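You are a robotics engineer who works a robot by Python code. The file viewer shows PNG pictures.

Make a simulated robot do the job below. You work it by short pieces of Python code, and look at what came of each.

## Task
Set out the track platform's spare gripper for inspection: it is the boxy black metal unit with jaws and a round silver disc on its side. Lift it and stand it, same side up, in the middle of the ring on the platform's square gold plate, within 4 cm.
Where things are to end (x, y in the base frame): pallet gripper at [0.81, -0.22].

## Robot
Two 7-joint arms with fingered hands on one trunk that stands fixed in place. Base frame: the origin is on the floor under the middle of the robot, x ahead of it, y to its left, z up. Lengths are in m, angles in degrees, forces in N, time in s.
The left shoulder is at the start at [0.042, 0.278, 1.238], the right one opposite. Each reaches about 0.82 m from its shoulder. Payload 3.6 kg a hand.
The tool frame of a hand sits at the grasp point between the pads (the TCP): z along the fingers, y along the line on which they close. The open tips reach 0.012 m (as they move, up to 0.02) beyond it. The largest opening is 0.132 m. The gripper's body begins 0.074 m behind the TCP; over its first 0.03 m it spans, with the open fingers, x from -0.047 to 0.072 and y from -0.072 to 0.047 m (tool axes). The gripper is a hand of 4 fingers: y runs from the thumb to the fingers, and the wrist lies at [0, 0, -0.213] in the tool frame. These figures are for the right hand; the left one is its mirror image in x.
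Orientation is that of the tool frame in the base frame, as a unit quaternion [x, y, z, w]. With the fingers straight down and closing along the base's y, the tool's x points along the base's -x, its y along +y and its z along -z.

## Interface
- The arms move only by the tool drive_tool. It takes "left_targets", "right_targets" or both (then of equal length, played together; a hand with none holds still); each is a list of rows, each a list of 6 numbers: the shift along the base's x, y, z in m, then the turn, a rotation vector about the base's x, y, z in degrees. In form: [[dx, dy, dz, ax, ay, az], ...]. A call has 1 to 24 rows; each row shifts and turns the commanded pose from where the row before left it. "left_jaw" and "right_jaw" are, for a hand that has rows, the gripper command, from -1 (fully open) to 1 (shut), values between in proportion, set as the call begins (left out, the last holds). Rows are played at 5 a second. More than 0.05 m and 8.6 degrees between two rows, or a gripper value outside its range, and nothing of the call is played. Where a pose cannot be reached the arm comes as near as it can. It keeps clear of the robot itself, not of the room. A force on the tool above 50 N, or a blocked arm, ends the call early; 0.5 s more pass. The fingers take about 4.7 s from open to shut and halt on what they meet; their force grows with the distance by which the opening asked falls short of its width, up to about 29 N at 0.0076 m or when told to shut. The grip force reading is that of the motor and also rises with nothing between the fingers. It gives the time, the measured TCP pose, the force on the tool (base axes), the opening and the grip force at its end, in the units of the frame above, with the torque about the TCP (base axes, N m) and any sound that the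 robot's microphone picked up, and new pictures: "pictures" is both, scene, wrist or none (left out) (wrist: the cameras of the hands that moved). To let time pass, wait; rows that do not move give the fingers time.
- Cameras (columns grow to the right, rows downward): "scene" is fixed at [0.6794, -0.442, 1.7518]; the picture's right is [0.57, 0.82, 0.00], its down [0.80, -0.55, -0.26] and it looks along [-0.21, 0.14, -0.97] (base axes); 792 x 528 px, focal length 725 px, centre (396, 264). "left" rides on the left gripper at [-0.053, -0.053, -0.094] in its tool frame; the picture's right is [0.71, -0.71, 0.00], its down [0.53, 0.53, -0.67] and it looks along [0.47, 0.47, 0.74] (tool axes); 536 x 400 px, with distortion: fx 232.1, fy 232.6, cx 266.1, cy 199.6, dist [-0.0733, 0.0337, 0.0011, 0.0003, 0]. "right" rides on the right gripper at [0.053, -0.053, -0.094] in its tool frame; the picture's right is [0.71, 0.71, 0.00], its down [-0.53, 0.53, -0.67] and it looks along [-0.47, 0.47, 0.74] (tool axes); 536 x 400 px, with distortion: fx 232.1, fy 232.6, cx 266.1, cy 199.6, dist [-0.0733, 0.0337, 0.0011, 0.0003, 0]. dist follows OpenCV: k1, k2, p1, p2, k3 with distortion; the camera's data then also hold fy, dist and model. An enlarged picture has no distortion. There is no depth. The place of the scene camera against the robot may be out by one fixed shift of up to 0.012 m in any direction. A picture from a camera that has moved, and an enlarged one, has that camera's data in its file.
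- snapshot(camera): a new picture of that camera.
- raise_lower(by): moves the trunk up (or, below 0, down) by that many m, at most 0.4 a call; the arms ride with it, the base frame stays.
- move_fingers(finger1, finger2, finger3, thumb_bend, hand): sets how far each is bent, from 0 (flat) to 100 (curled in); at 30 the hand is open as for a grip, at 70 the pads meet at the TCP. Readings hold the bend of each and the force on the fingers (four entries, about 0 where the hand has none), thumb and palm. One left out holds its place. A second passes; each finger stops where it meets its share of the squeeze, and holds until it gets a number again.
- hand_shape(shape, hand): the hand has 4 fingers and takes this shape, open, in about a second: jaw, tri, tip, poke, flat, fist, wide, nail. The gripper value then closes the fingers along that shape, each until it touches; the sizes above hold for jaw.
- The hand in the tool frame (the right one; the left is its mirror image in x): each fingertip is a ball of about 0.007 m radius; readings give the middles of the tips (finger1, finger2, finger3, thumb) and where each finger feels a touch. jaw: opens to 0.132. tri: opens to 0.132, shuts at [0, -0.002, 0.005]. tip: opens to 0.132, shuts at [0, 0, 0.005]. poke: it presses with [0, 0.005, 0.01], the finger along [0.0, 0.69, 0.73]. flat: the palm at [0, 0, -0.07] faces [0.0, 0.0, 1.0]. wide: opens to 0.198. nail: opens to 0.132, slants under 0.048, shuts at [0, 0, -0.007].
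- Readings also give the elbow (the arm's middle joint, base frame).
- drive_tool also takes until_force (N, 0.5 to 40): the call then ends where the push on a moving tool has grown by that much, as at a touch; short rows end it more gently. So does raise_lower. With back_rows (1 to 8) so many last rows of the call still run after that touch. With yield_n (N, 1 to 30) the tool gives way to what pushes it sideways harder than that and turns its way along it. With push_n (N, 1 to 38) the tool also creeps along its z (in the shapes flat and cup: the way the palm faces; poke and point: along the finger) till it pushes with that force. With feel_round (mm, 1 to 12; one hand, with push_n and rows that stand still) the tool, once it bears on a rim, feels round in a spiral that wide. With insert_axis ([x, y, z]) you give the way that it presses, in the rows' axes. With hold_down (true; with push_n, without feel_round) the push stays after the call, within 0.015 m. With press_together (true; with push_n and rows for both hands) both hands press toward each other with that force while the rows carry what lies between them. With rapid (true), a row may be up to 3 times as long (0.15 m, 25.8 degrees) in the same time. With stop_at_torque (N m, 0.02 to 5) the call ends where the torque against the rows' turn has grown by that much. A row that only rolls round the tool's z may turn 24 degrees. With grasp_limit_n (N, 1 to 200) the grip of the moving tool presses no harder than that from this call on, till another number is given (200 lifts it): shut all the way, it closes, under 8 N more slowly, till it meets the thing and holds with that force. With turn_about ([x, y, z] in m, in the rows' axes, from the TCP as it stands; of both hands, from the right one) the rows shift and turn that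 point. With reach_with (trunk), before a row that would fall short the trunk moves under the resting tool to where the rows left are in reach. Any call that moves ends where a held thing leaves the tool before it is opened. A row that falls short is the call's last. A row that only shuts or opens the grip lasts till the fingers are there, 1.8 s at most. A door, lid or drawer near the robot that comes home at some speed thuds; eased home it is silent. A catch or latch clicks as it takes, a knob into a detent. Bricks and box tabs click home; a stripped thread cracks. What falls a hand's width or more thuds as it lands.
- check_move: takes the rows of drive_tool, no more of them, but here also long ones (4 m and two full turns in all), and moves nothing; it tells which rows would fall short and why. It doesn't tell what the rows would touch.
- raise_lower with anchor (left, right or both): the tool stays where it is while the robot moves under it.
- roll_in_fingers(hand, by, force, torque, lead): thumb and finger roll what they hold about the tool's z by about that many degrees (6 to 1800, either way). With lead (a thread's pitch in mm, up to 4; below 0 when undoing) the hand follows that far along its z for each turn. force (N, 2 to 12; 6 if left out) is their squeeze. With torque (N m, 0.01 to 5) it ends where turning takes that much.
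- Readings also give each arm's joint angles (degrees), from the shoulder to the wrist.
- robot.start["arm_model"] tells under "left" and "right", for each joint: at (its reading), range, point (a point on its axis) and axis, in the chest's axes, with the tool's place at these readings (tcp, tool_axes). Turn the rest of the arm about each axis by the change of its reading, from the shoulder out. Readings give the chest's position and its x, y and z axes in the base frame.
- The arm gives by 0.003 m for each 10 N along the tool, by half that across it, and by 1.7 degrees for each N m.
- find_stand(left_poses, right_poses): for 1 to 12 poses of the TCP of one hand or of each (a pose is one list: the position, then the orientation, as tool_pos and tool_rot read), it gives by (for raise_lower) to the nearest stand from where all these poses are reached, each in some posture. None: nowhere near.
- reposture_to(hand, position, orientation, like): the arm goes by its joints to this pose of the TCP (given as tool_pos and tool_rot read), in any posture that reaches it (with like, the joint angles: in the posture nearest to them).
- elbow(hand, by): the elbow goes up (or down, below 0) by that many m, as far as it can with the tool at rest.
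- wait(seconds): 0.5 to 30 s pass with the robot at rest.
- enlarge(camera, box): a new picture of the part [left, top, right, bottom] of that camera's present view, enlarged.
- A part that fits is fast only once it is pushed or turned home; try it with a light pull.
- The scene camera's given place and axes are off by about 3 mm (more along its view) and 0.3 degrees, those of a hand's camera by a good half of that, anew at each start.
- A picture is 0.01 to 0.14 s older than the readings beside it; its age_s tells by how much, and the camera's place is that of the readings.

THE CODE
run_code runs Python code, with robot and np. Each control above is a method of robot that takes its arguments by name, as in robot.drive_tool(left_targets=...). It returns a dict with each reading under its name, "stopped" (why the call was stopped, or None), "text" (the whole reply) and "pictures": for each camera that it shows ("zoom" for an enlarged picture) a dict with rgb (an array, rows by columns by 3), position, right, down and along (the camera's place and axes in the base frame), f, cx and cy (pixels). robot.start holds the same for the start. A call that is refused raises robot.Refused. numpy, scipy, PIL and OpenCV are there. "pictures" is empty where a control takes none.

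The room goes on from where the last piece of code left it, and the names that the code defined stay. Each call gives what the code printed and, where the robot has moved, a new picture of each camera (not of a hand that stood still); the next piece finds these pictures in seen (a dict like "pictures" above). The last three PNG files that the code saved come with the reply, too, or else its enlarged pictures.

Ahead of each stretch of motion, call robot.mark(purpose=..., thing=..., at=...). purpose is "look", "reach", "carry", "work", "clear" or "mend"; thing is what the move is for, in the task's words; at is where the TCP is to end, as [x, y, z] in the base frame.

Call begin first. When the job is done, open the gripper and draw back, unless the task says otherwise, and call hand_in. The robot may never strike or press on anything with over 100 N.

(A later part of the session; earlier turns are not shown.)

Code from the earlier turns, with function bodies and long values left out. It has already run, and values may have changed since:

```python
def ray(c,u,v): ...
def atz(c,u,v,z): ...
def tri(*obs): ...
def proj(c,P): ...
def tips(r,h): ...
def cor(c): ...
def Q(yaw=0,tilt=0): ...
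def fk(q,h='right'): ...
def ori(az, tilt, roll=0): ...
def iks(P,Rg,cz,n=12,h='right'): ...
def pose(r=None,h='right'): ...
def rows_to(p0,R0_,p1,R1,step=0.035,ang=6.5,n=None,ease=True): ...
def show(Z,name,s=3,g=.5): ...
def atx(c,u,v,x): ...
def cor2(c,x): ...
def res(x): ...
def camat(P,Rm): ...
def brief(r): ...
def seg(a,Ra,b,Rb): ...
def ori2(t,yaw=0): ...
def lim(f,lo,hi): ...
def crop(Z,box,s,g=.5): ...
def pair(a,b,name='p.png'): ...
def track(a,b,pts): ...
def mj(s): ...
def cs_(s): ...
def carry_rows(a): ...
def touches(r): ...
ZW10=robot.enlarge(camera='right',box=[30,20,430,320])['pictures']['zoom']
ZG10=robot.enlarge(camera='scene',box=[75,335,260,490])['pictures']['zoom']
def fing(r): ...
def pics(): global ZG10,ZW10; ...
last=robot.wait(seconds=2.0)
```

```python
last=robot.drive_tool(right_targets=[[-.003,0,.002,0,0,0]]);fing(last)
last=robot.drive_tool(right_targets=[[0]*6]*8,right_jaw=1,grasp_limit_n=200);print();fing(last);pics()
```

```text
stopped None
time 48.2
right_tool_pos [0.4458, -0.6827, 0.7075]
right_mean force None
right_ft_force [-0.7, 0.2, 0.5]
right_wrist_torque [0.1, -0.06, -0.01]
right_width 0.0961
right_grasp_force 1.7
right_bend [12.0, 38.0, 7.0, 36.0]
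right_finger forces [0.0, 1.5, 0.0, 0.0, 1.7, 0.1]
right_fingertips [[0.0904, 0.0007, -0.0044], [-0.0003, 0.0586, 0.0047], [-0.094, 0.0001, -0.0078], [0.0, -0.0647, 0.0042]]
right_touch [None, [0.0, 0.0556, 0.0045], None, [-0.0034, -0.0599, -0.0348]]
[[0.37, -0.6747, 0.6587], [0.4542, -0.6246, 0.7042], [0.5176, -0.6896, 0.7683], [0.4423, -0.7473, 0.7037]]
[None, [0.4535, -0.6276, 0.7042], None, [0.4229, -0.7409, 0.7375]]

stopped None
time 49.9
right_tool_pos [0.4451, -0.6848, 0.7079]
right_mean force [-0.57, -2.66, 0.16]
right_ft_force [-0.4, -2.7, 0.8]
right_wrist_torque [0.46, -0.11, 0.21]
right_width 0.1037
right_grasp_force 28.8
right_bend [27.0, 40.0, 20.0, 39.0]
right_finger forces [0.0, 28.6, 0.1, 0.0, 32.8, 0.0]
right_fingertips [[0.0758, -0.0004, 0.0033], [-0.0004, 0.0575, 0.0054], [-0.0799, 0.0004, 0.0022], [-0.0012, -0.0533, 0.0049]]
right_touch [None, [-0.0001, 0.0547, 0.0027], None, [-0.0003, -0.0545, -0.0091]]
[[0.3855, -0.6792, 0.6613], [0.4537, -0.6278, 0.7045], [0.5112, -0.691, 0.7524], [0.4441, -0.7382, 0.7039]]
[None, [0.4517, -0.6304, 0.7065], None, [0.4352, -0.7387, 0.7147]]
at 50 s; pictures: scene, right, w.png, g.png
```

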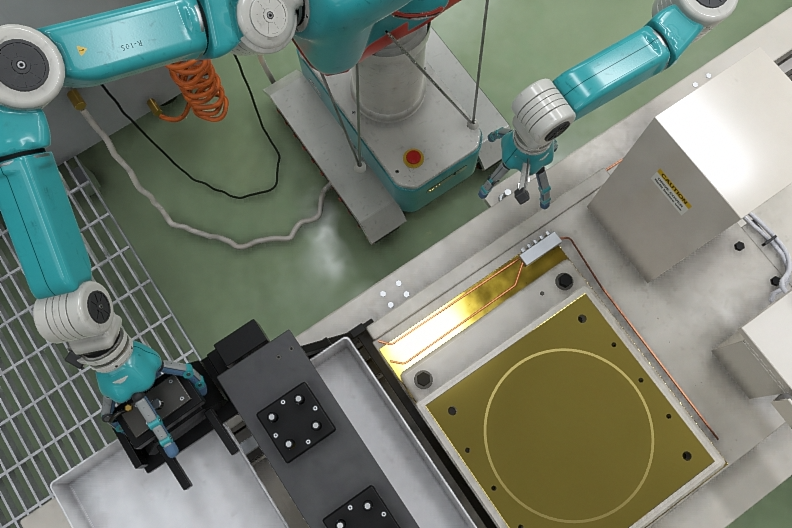

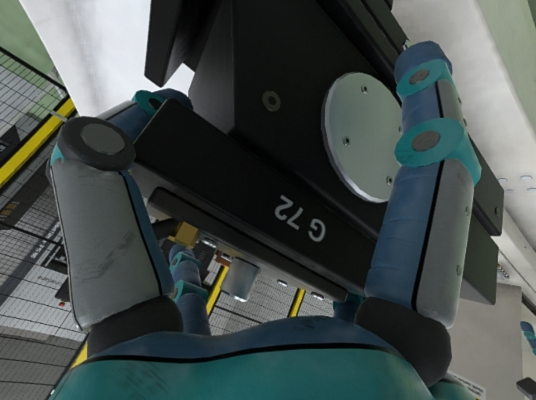

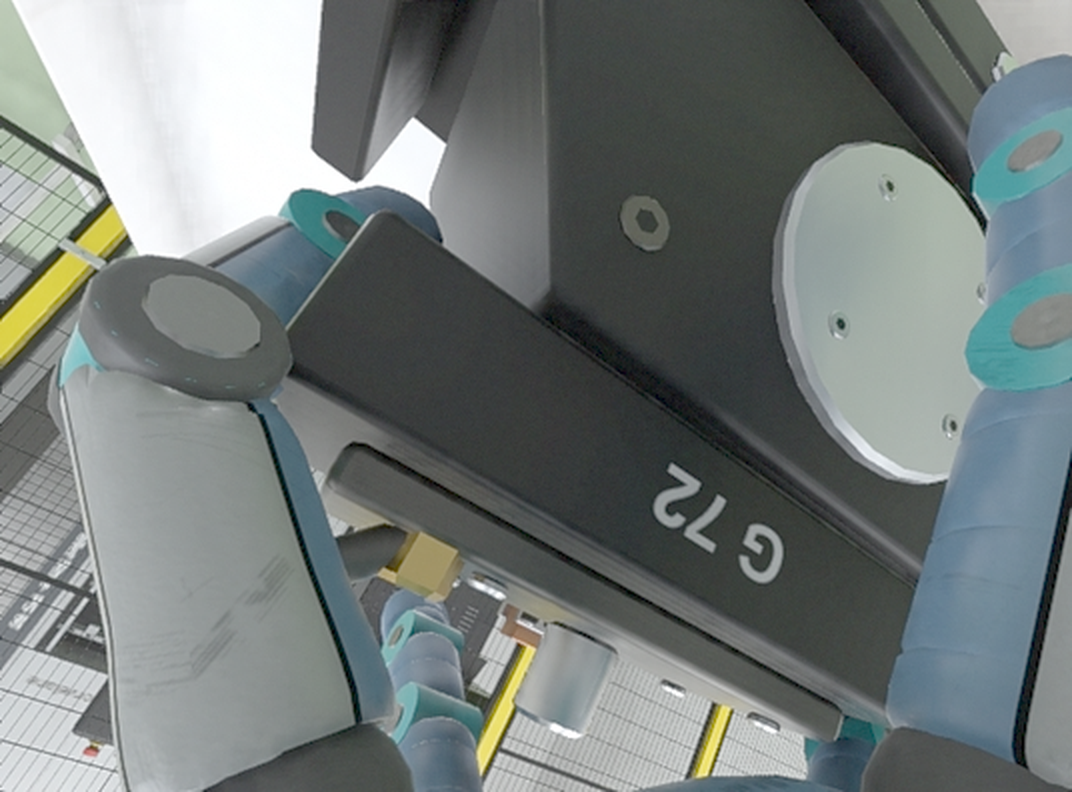

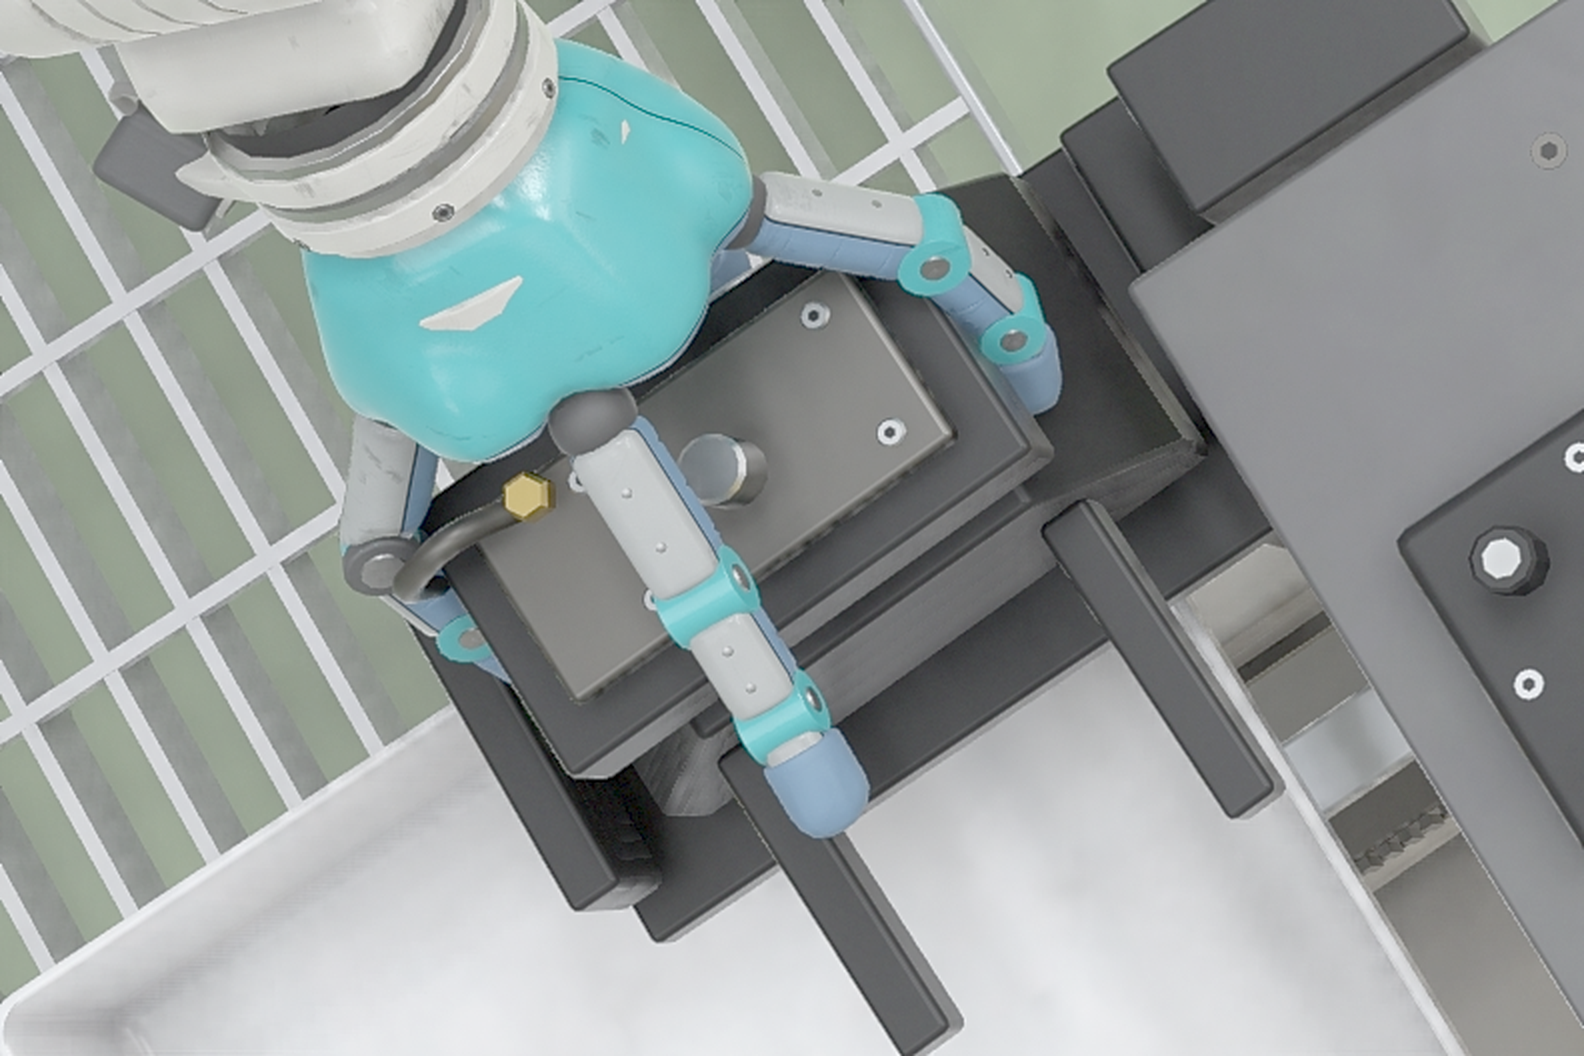

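```python
BX=[130,60,430,320]
B0=robot.enlarge(camera='right',box=BX)['pictures']['zoom'];Pgr,Rgr=pose()
robot.mark(purpose='carry',thing='spare gripper',at=[.80,-.22,.70])
last=robot.drive_tool(right_targets=[[0,0,.002,0,0,0]]*2+[[0,0,.003,0,0,0]]*4+[[0,0,.002,0,0,0]]+[[0]*6]*2);fing(last)
B1=robot.enlarge(camera='right',box=BX)['pictures']['zoom'];pair(B0,B1);print(B0['rgb'].shape)
ZG11=robot.enlarge(camera='scene',box=[75,335,260,490])['pictures']['zoom'];show(ZG11,'g.png',2)
```

```text
stopped None
time 52.4
right_tool_pos [0.4463, -0.6845, 0.7256]
right_mean force [-0.19, 0.09, -15.52]
right_ft_force [0.7, 0.8, -15.2]
right_wrist_torque [-0.1, 0.0, -0.02]
right_width 0.1037
right_grasp_force 29.2
right_bend [28.0, 40.0, 19.0, 39.0]
right_finger forces [0.0, 35.4, 0.0, 0.0, 33.9, 0.0]
right_fingertips [[0.0748, -0.0003, 0.0036], [0.0007, 0.0564, 0.0046], [-0.0822, 0.0007, 0.0025], [-0.0001, -0.0542, 0.005]]
right_touch [None, [-0.0008, 0.0549, 0.0003], None, [-0.0005, -0.0541, -0.0077]]
[[0.3875, -0.6794, 0.6795], [0.4534, -0.6285, 0.7215], [0.5147, -0.69, 0.7709], [0.4444, -0.7387, 0.7215]]
[None, [0.4521, -0.6299, 0.7259], None, [0.4374, -0.738, 0.7321]]
(396, 536, 3)
at 52 s; pictures: scene, right, p.png, g.png
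```

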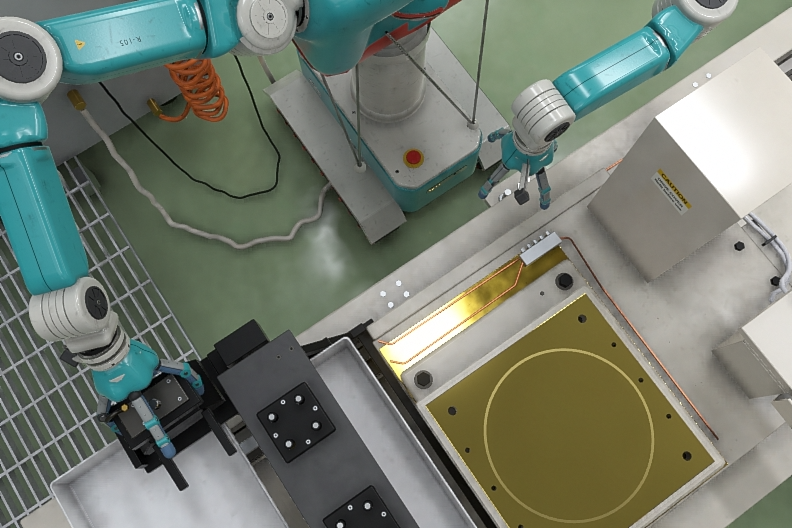

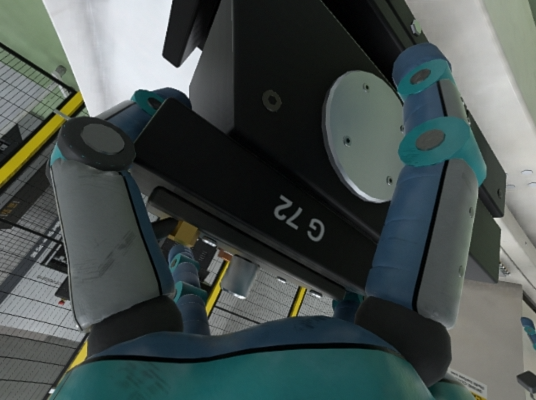

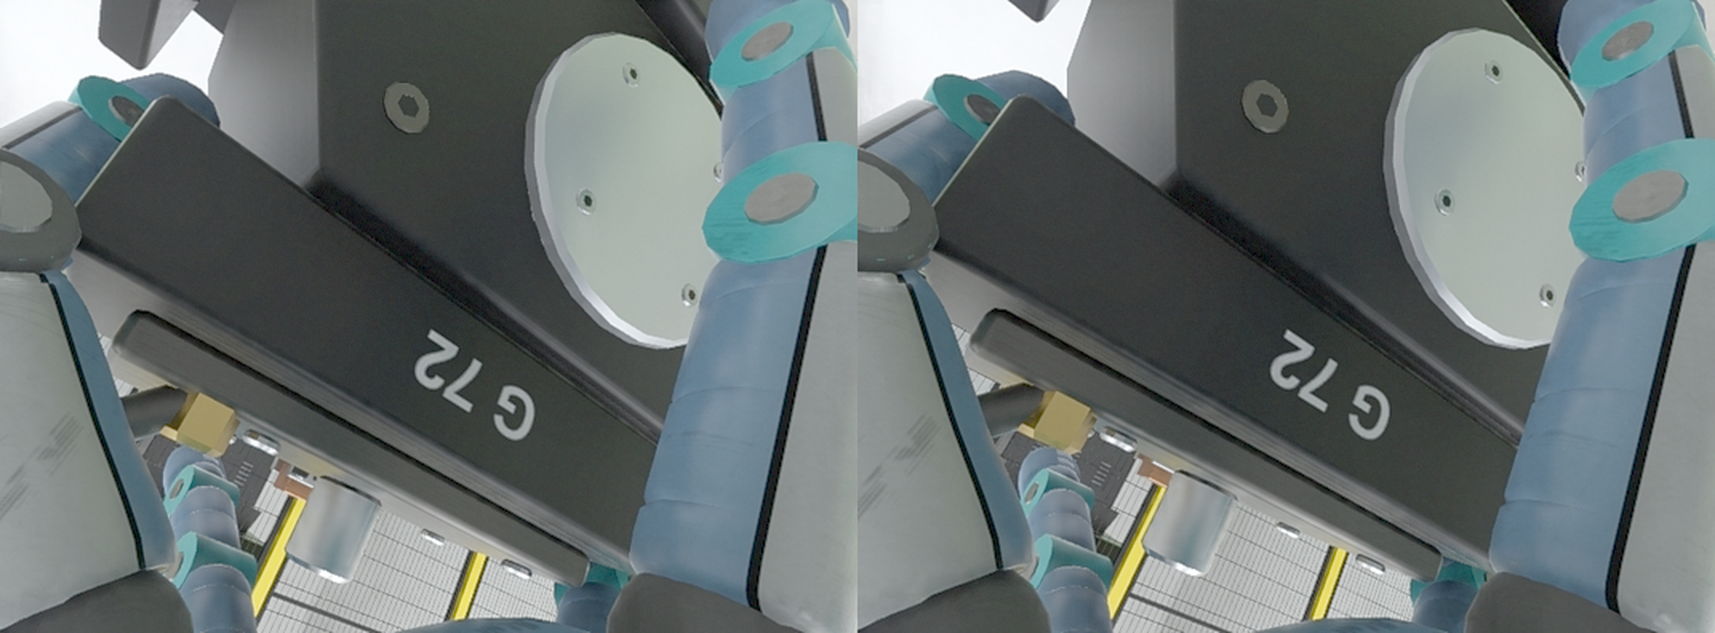

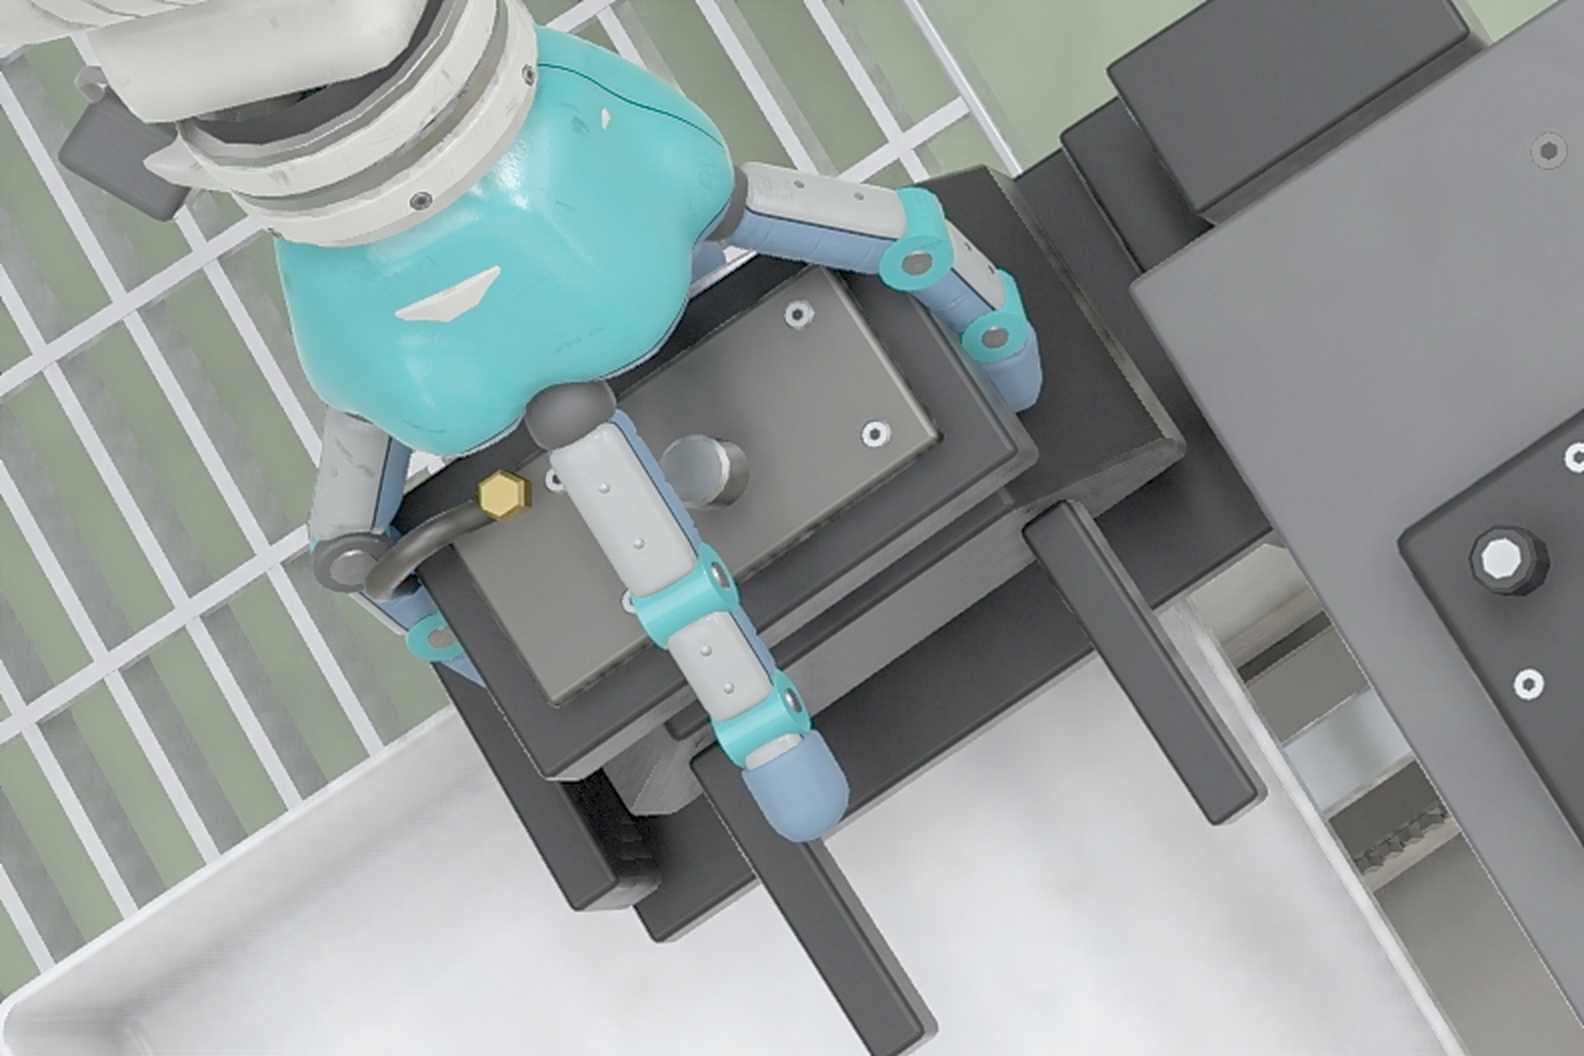

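```python
p,Rm=pose()
PL=np.array([p[0],p[1],.826]);PA=np.array([.798,-.224,.728])
lift=[[*(d),0,0,0] for d in np.diff(np.outer(cs_(np.linspace(0,1,15)),PL-p),axis=0).tolist()]
def carry_rows(a):
    s=np.linspace(0,1,25);d=PA-a
    W=np.c_[cs_((s-.1)/.9)*d[0],cs_(s/.95)*d[1],cs_((s-.6)/.4)*d[2],0*s,0*s,0*s];return np.diff(W,axis=0).tolist(),W[:,:3]+a
cr,Wp=carry_rows(PL);print(Wp.round(3)[10:20])
cr2=(np.array(cr).reshape(12,2,6).sum(1)).tolist()
t=robot.check_move(right_targets=[np.sum(lift,0).tolist()]+cr2+[[0,0,-.04,0,0,0]])['text'];print(t)
if t.startswith('every row'):
    robot.mark(purpose='carry',thing='spare gripper',at=[.798,-.224,.702])
    last=robot.drive_tool(right_targets=lift);fing(last);print(last['right_joint angles'])
    B2=robot.enlarge(camera='right',box=BX)['pictures']['zoom'];pair(B1,B2)
    q0=np.array([(407,107),(587,201),(689,294),(515,420),(210,420),(516,570)])/1.6
    q1=track(B0,B1,q0);q2=track(B1,B2,q1);print((q1-q0).round(2),(q2-q1).round(2))
```

```text
[[ 0.543 -0.498  0.826]
 [ 0.567 -0.467  0.826]
 [ 0.592 -0.435  0.826]
 [ 0.617 -0.404  0.826]
 [ 0.643 -0.374  0.826]
 [ 0.668 -0.345  0.825]
 [ 0.692 -0.318  0.819]
 [ 0.714 -0.294  0.809]
 [ 0.735 -0.273  0.796]
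 [ 0.754 -0.255  0.78 ]]
every row is in reach
right fingertips at the last pose, as now bent (base frame): [[0.739, -0.219, 0.642], [0.805, -0.168, 0.684], [0.866, -0.23, 0.734], [0.796, -0.278, 0.684]]
stopped None
time 55.5
right_tool_pos [0.4471, -0.6856, 0.8262]
right_mean force None
right_ft_force [0.0, -0.1, -15.8]
right_wrist_torque [-0.09, -0.04, -0.02]
right_width 0.1037
right_grasp_force 29.5
right_bend [28.0, 40.0, 19.0, 39.0]
right_finger forces [0.1, 35.5, 0.0, 0.1, 34.1, 0.0]
right_fingertips [[0.0748, -0.0003, 0.0036], [0.0007, 0.0564, 0.0046], [-0.082, -0.001, 0.0006], [-0.0001, -0.0542, 0.005]]
right_touch [None, [-0.0008, 0.0555, -0.0002], None, [0.0003, -0.0534, -0.0074]]
[[0.3883, -0.6805, 0.7801], [0.4542, -0.6296, 0.8221], [0.5141, -0.6927, 0.873], [0.4452, -0.7398, 0.8221]]
[None, [0.4526, -0.6304, 0.8269], None, [0.4378, -0.7384, 0.832]]
[65.6, 127.1, -65.5, 87.8, 129.2, -49.8, -107.9]
[[ 0.45 -0.53]
 [ 0.8   0.15]
 [ 0.71  0.49]
 [-1.57 -0.31]
 [-1.07 -1.31]
 [-2.44 -3.01]] [[-0.1  -0.08]
 [-0.19 -0.03]
 [-0.02 -0.05]
 [-0.1   0.03]
 [-0.1   0.21]
 [-0.   -0.01]]
at 56 s; pictures: scene, right, p.png
```

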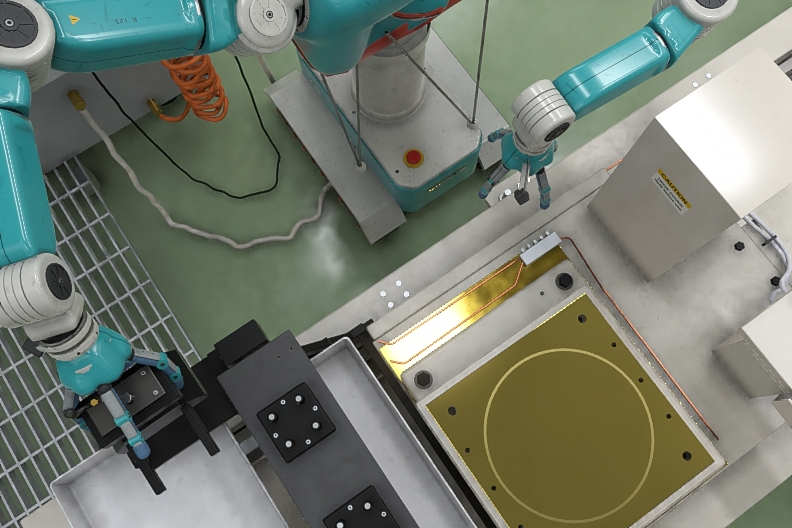

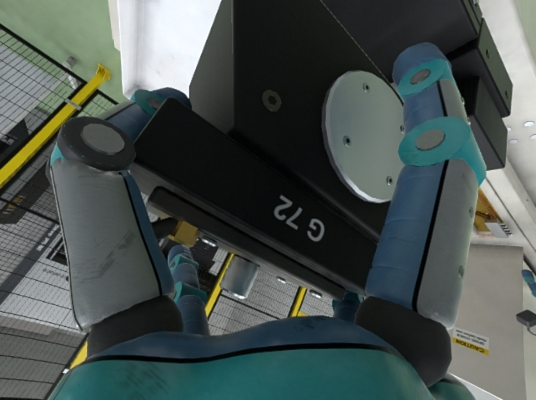

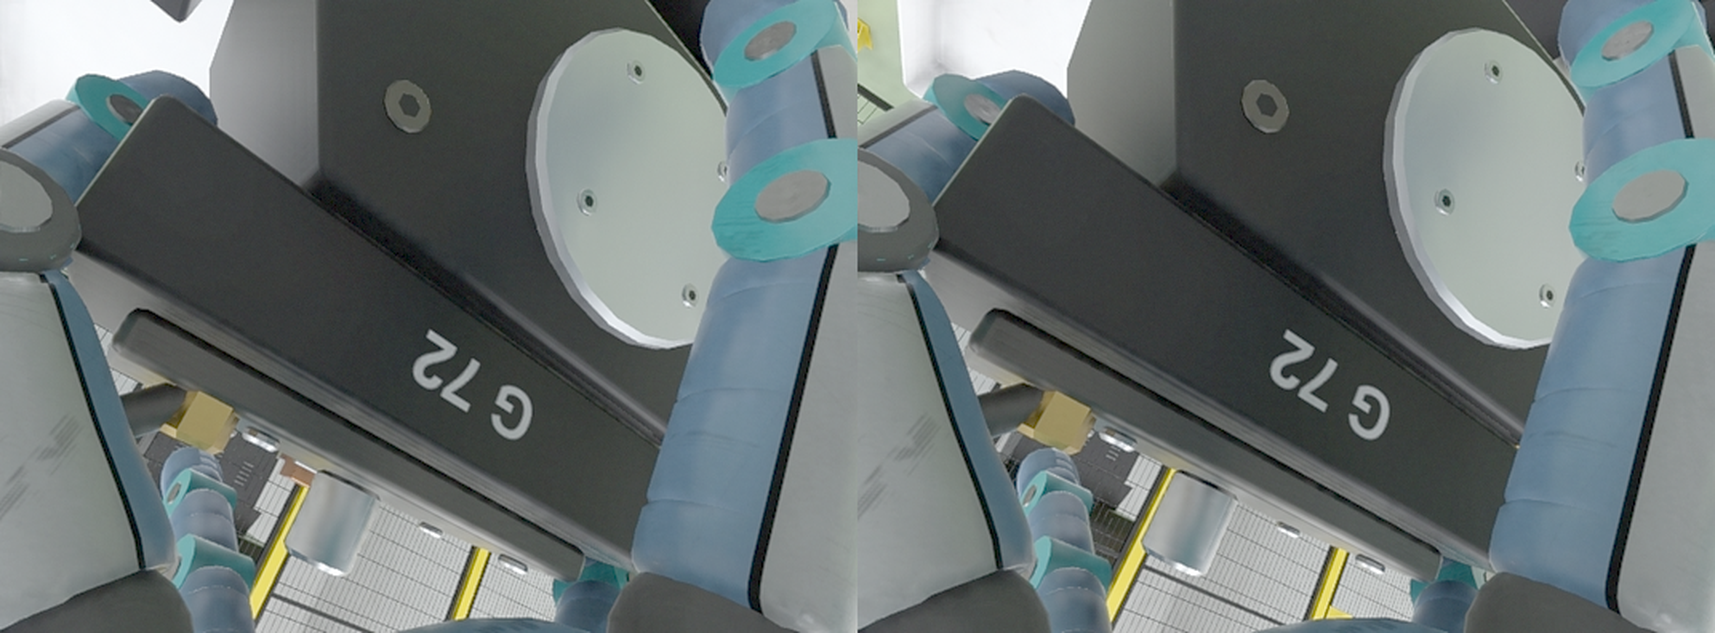

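```python
p,Rm=pose();cr,Wp=carry_rows(p)
robot.mark(purpose='carry',thing='spare gripper',at=[.798,-.224,.702])
last=robot.drive_tool(right_targets=cr);fing(last);print(last['right_joint angles'],last['right_tool_rot'],(pose()[1]*Rgr.inv()).as_rotvec(degrees=True))
B3=robot.enlarge(camera='right',box=BX)['pictures']['zoom']
q3=track(B2,B3,q2);print((q3-q2).round(2))
ZP=robot.enlarge(camera='scene',box=[430,320,730,528])['pictures']['zoom'];show(ZP,'g.png',2,.7)
```

```text
stopped None
time 61.5
right_tool_pos [0.7975, -0.2236, 0.7277]
right_mean force None
right_ft_force [-0.5, -0.8, -15.0]
right_wrist_torque [-0.09, -0.01, 0.03]
right_width 0.1038
right_grasp_force 29.4
right_bend [28.0, 40.0, 19.0, 39.0]
right_finger forces [0.0, 36.6, 0.0, 0.0, 35.1, 0.0]
right_fingertips [[0.0748, -0.0003, 0.0036], [0.0007, 0.0564, 0.0046], [-0.0827, 0.0006, 0.0009], [-0.0001, -0.0542, 0.005]]
right_touch [None, [-0.0011, 0.0548, 0.0005], None, [0.0005, -0.0545, -0.0084]]
[[0.7384, -0.2187, 0.682], [0.8043, -0.1676, 0.7237], [0.8657, -0.229, 0.7742], [0.7958, -0.2778, 0.7235]]
[None, [0.8033, -0.1691, 0.7281], None, [0.7877, -0.2775, 0.7341]]
[95.6, 32.4, -52.9, 42.2, 54.1, -69.3, -55.8] [0.041, 0.953, -0.011, 0.299] [-0.54907159  0.60407042  0.29813946]
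[[ -0.43  -0.14]
 [ -0.24  -0.18]
 [ -0.35  -0.13]
 [ -0.52  -0.04]
 [-24.7   17.74]
 [ -0.47  -0.26]]
at 62 s; pictures: scene, right, g.png
```

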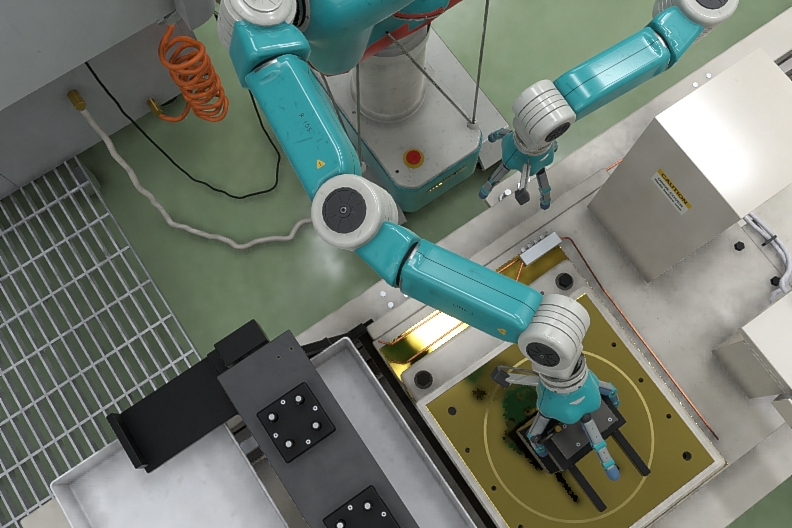

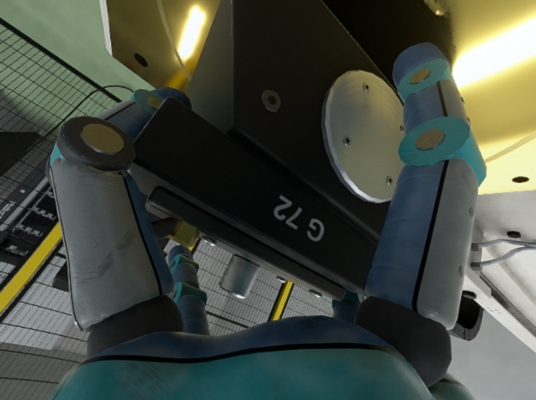

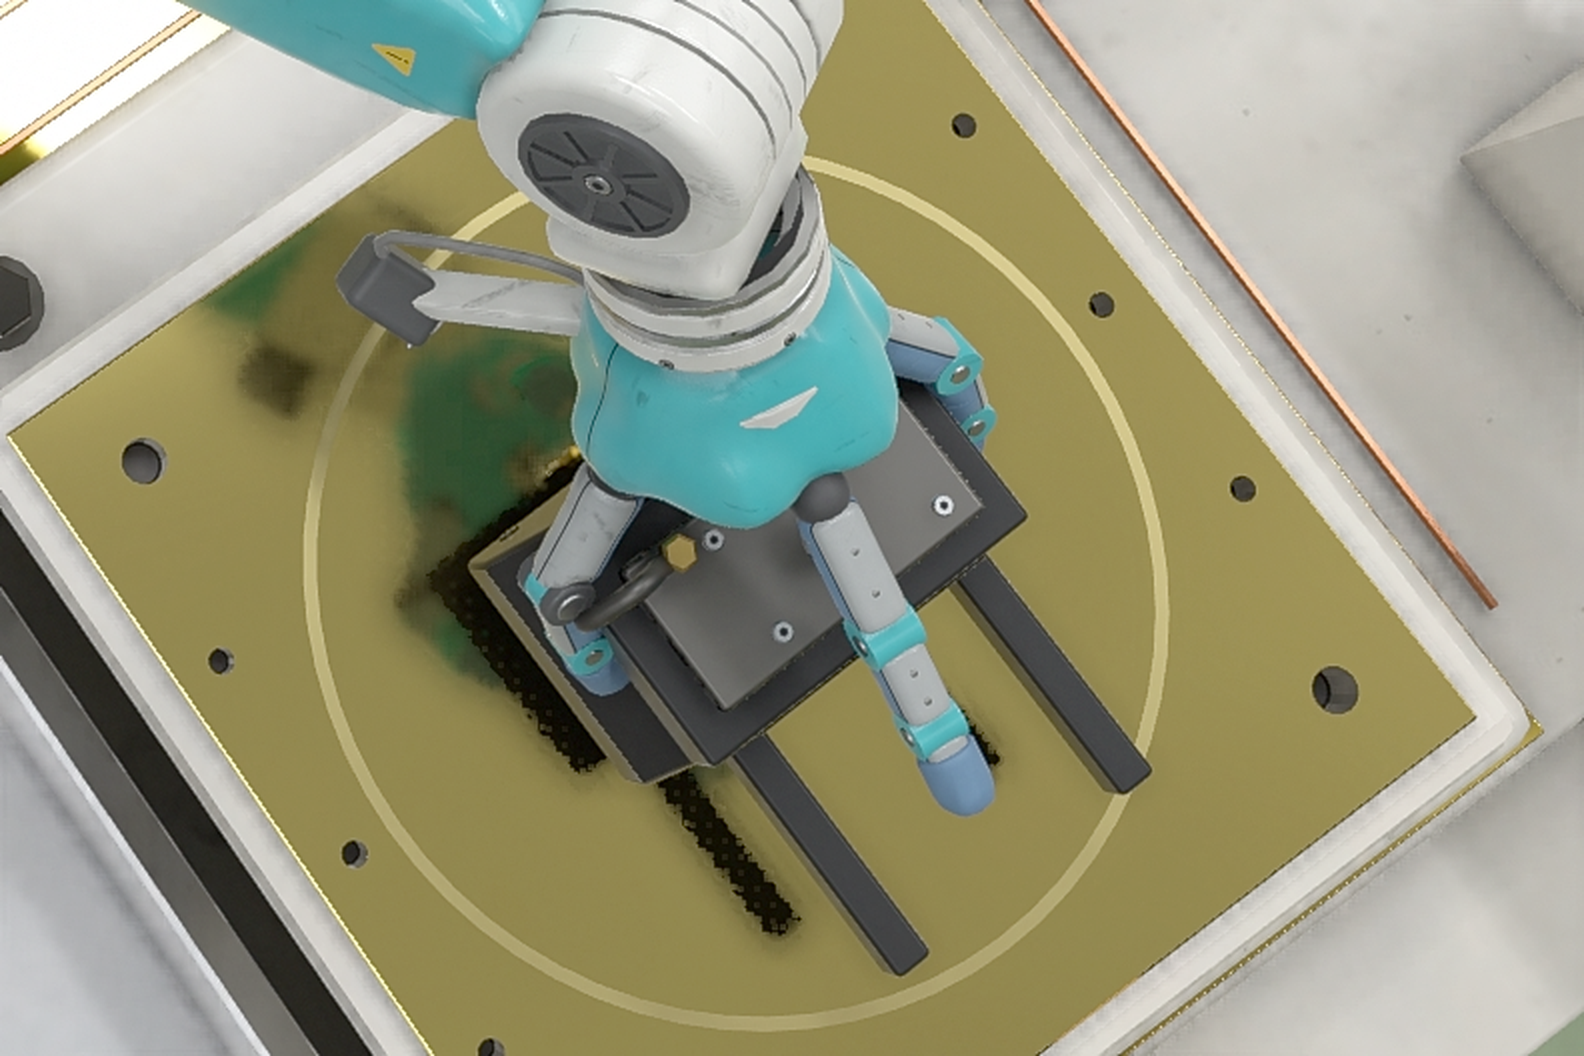

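```python
last=robot.drive_tool(right_targets=[[0,0,-.0045,0,0,0]]*4+[[0,0,-.002,0,0,0]]*10,until_force=11);fing(last)
ZP=robot.enlarge(camera='scene',box=[430,320,730,528])['pictures']['zoom'];show(ZP,'g.png',2,.7)
```

```text
stopped stopped in row 14 (right hand): the force on the tool changed by as much as was asked; the commanded pose now lies on the row's line, as far along as the tool got
time 65.1
right_tool_pos [0.797, -0.2225, 0.699]
right_mean force None
right_ft_force [-0.2, -1.0, -10.2]
right_wrist_torque [0.34, -0.16, 0.04]
right_width 0.1045
right_grasp_force 29.0
right_bend [28.0, 40.0, 19.0, 39.0]
right_finger forces [0.1, 36.6, 0.0, 0.0, 36.1, 0.1]
right_fingertips [[0.0748, -0.0003, 0.0036], [0.0007, 0.0564, 0.0046], [-0.0827, 0.0006, 0.0009], [-0.0001, -0.0542, 0.005]]
right_touch [None, [-0.0002, 0.055, 0.0011], None, [0.0002, -0.0549, -0.0077]]
[[0.7384, -0.2168, 0.6528], [0.8039, -0.1664, 0.696], [0.8647, -0.2287, 0.7461], [0.7953, -0.2767, 0.6938]]
[None, [0.8025, -0.1678, 0.6994], None, [0.7877, -0.2769, 0.704]]
at 65 s; pictures: scene, right, g.png
```

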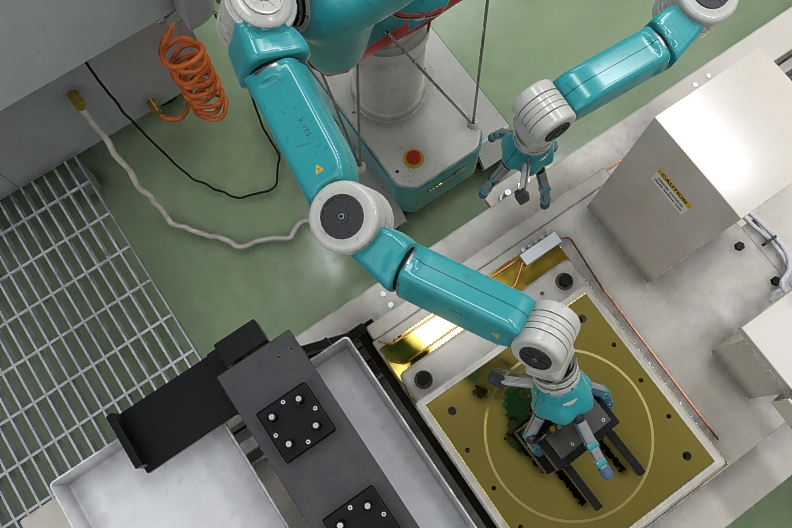

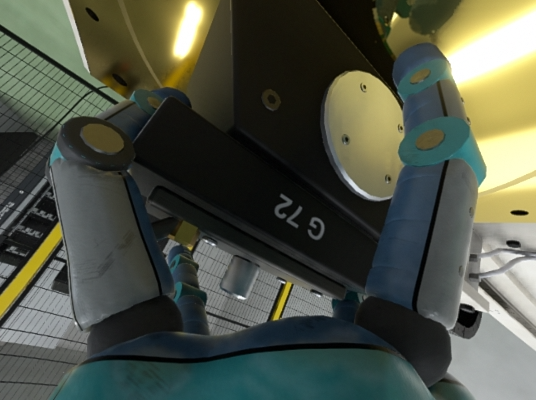

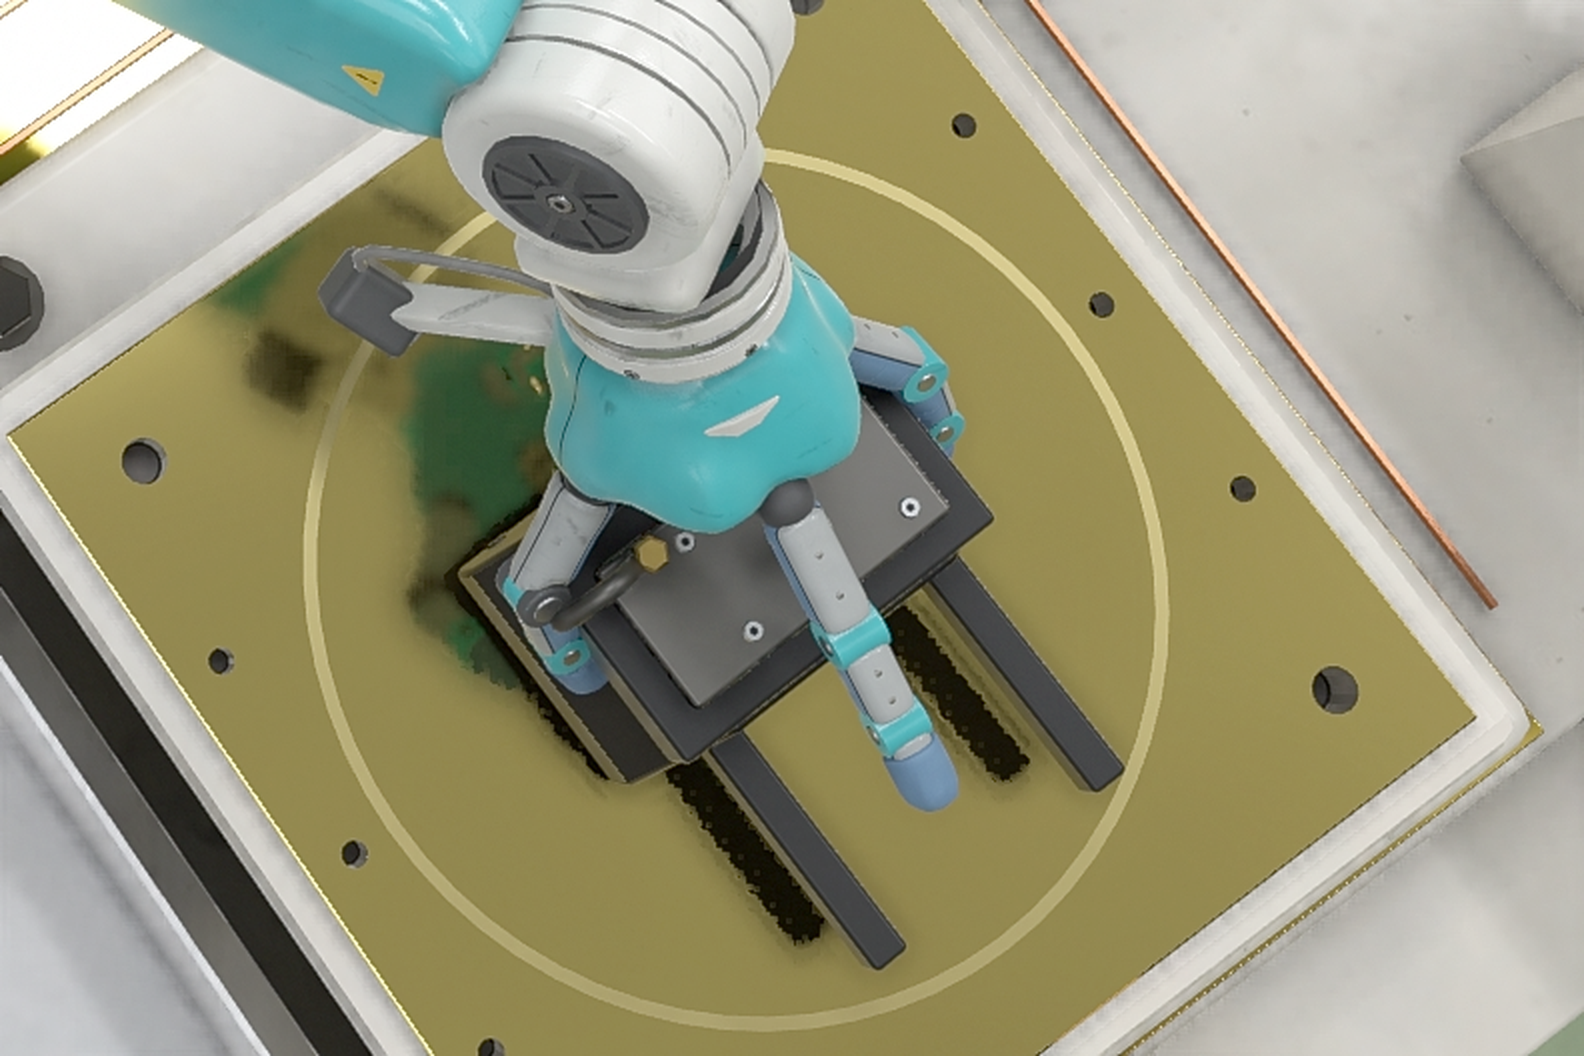

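```python
last=robot.drive_tool(right_targets=[[0,0,-.0015,0,0,0]]*2+[[0]*6]*2);fing(last)
if last['right_mean force'][2]>-6:
    robot.mark(purpose='clear',thing='spare gripper',at=[.69,-.222,.84])
    last=robot.move_fingers(hand='right',finger2=15,thumb_bend=10);print();fing(last)
```

```text
stopped None
time 65.9
right_tool_pos [0.7956, -0.2229, 0.6981]
right_mean force [-0.69, -1.12, -6.45]
right_ft_force [-0.5, -1.1, -5.7]
right_wrist_torque [0.55, -0.22, 0.06]
right_width 0.1045
right_grasp_force 28.7
right_bend [28.0, 40.0, 19.0, 39.0]
right_finger forces [0.0, 35.6, 0.0, 0.0, 36.2, 0.0]
right_fingertips [[0.0748, -0.0003, 0.0036], [0.0007, 0.0564, 0.0046], [-0.0827, 0.0006, 0.0009], [-0.0001, -0.0542, 0.005]]
right_touch [None, [-0.0004, 0.0547, 0.0006], None, [0.0006, -0.0551, -0.0088]]
[[0.7372, -0.2174, 0.6516], [0.8025, -0.1668, 0.695], [0.8631, -0.2289, 0.7455], [0.794, -0.2771, 0.6931]]
[None, [0.8009, -0.1685, 0.6989], None, [0.7854, -0.2774, 0.7039]]
at 66 s; pictures: scene
```

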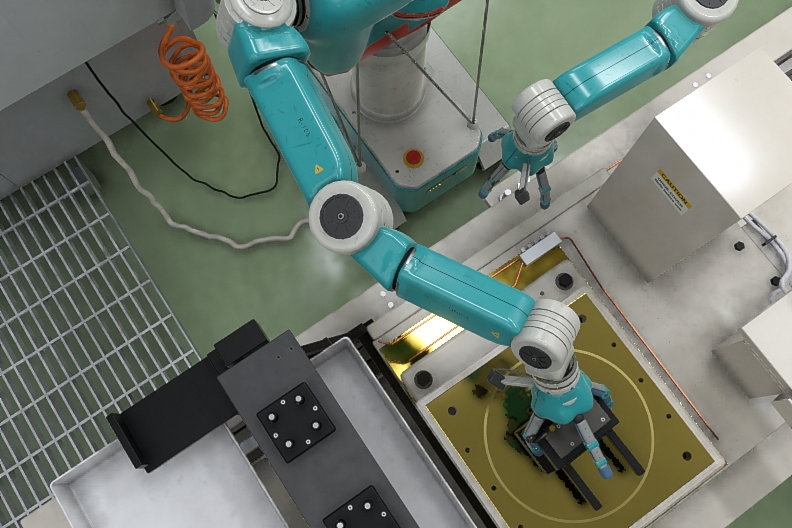

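```python
last=robot.drive_tool(right_targets=[[0,0,-.0025,0,0,0]]);print(last['right_ft_force'],last['right_tool_pos'])
robot.mark(purpose='clear',thing='spare gripper',at=[.69,-.222,.84])
last=robot.move_fingers(hand='right',finger2=15,thumb_bend=10);fing(last)
```

```text
[0.6, -1.1, -2.4] [0.7952, -0.223, 0.6978]
stopped None
time 68.3
right_tool_pos [0.7966, -0.2231, 0.6928]
right_mean force [-0.31, -0.8, 0.49]
right_ft_force [-0.3, -1.6, 2.8]
right_wrist_torque [-0.09, 0.03, -0.01]
right_width 0.1036
right_grasp_force 1.2
right_bend [28.0, 16.0, 19.0, 5.0]
right_finger forces [0.0, 0.1, 0.0, 0.1, 3.0, 0.0]
right_fingertips [[0.0748, -0.0003, 0.0036], [0.0006, 0.0865, -0.0022], [-0.0827, 0.0006, 0.0009], [0.0007, -0.0912, -0.0063]]
right_touch [None, None, None, [0.0033, -0.057, -0.0433]]
[[0.7378, -0.2184, 0.6466], [0.8021, -0.1368, 0.6944], [0.8644, -0.2282, 0.7399], [0.7848, -0.3136, 0.6974]]
[None, None, None, [0.7642, -0.2776, 0.7261]]
at 68 s; pictures: scene, right
```

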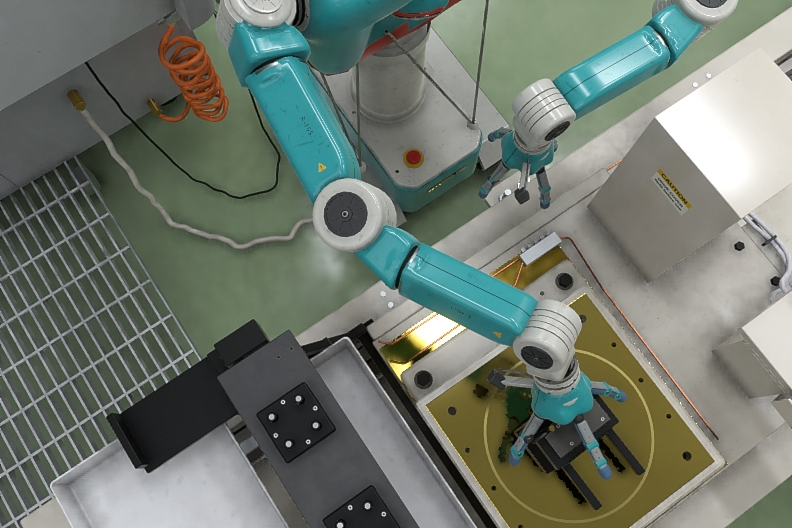

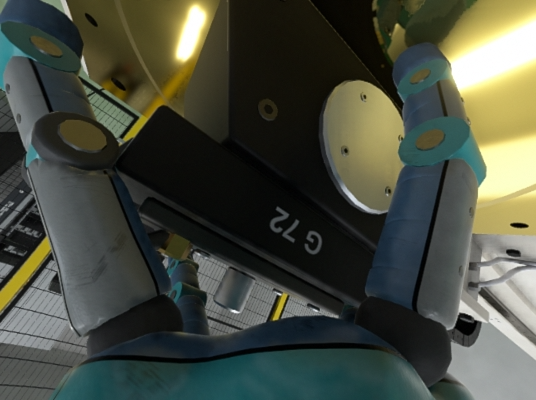

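```python
p,Rm=pose();d=np.array([-.105,0,.15])
robot.mark(purpose='clear',thing='spare gripper',at=(p+d).tolist())
last=robot.drive_tool(right_targets=[[*r,0,0,0] for r in np.diff(np.outer(cs_(np.linspace(0,1,10)),d),axis=0).tolist()]);fing(last)
ZP=robot.enlarge(camera='scene',box=[430,320,730,528])['pictures']['zoom'];show(ZP,'g.png',2,.7)
ZE=robot.enlarge(camera='right',box=[150,0,450,220])['pictures']['zoom'];show(ZE,'w.png',2,.6)
```

```text
stopped None
time 70.5
right_tool_pos [0.6927, -0.2231, 0.8401]
right_mean force None
right_ft_force [-1.0, 0.1, 0.2]
right_wrist_torque [0.02, -0.03, -0.02]
right_width 0.1007
right_grasp_force 0.0
right_bend [28.0, 16.0, 19.0, 9.0]
right_finger forces [0.1, 0.0, 0.0, 0.0, 0.0, 0.0]
right_fingertips [[0.0748, -0.0003, 0.0036], [0.0006, 0.0865, -0.0022], [-0.0827, 0.0006, 0.0009], [0.0007, -0.0879, -0.005]]
right_touch None
[[0.6339, -0.2182, 0.7939], [0.6985, -0.1368, 0.8416], [0.7605, -0.2285, 0.8872], [0.6815, -0.3104, 0.8437]]
[]
at 71 s; pictures: scene, right, g.png, w.png
```

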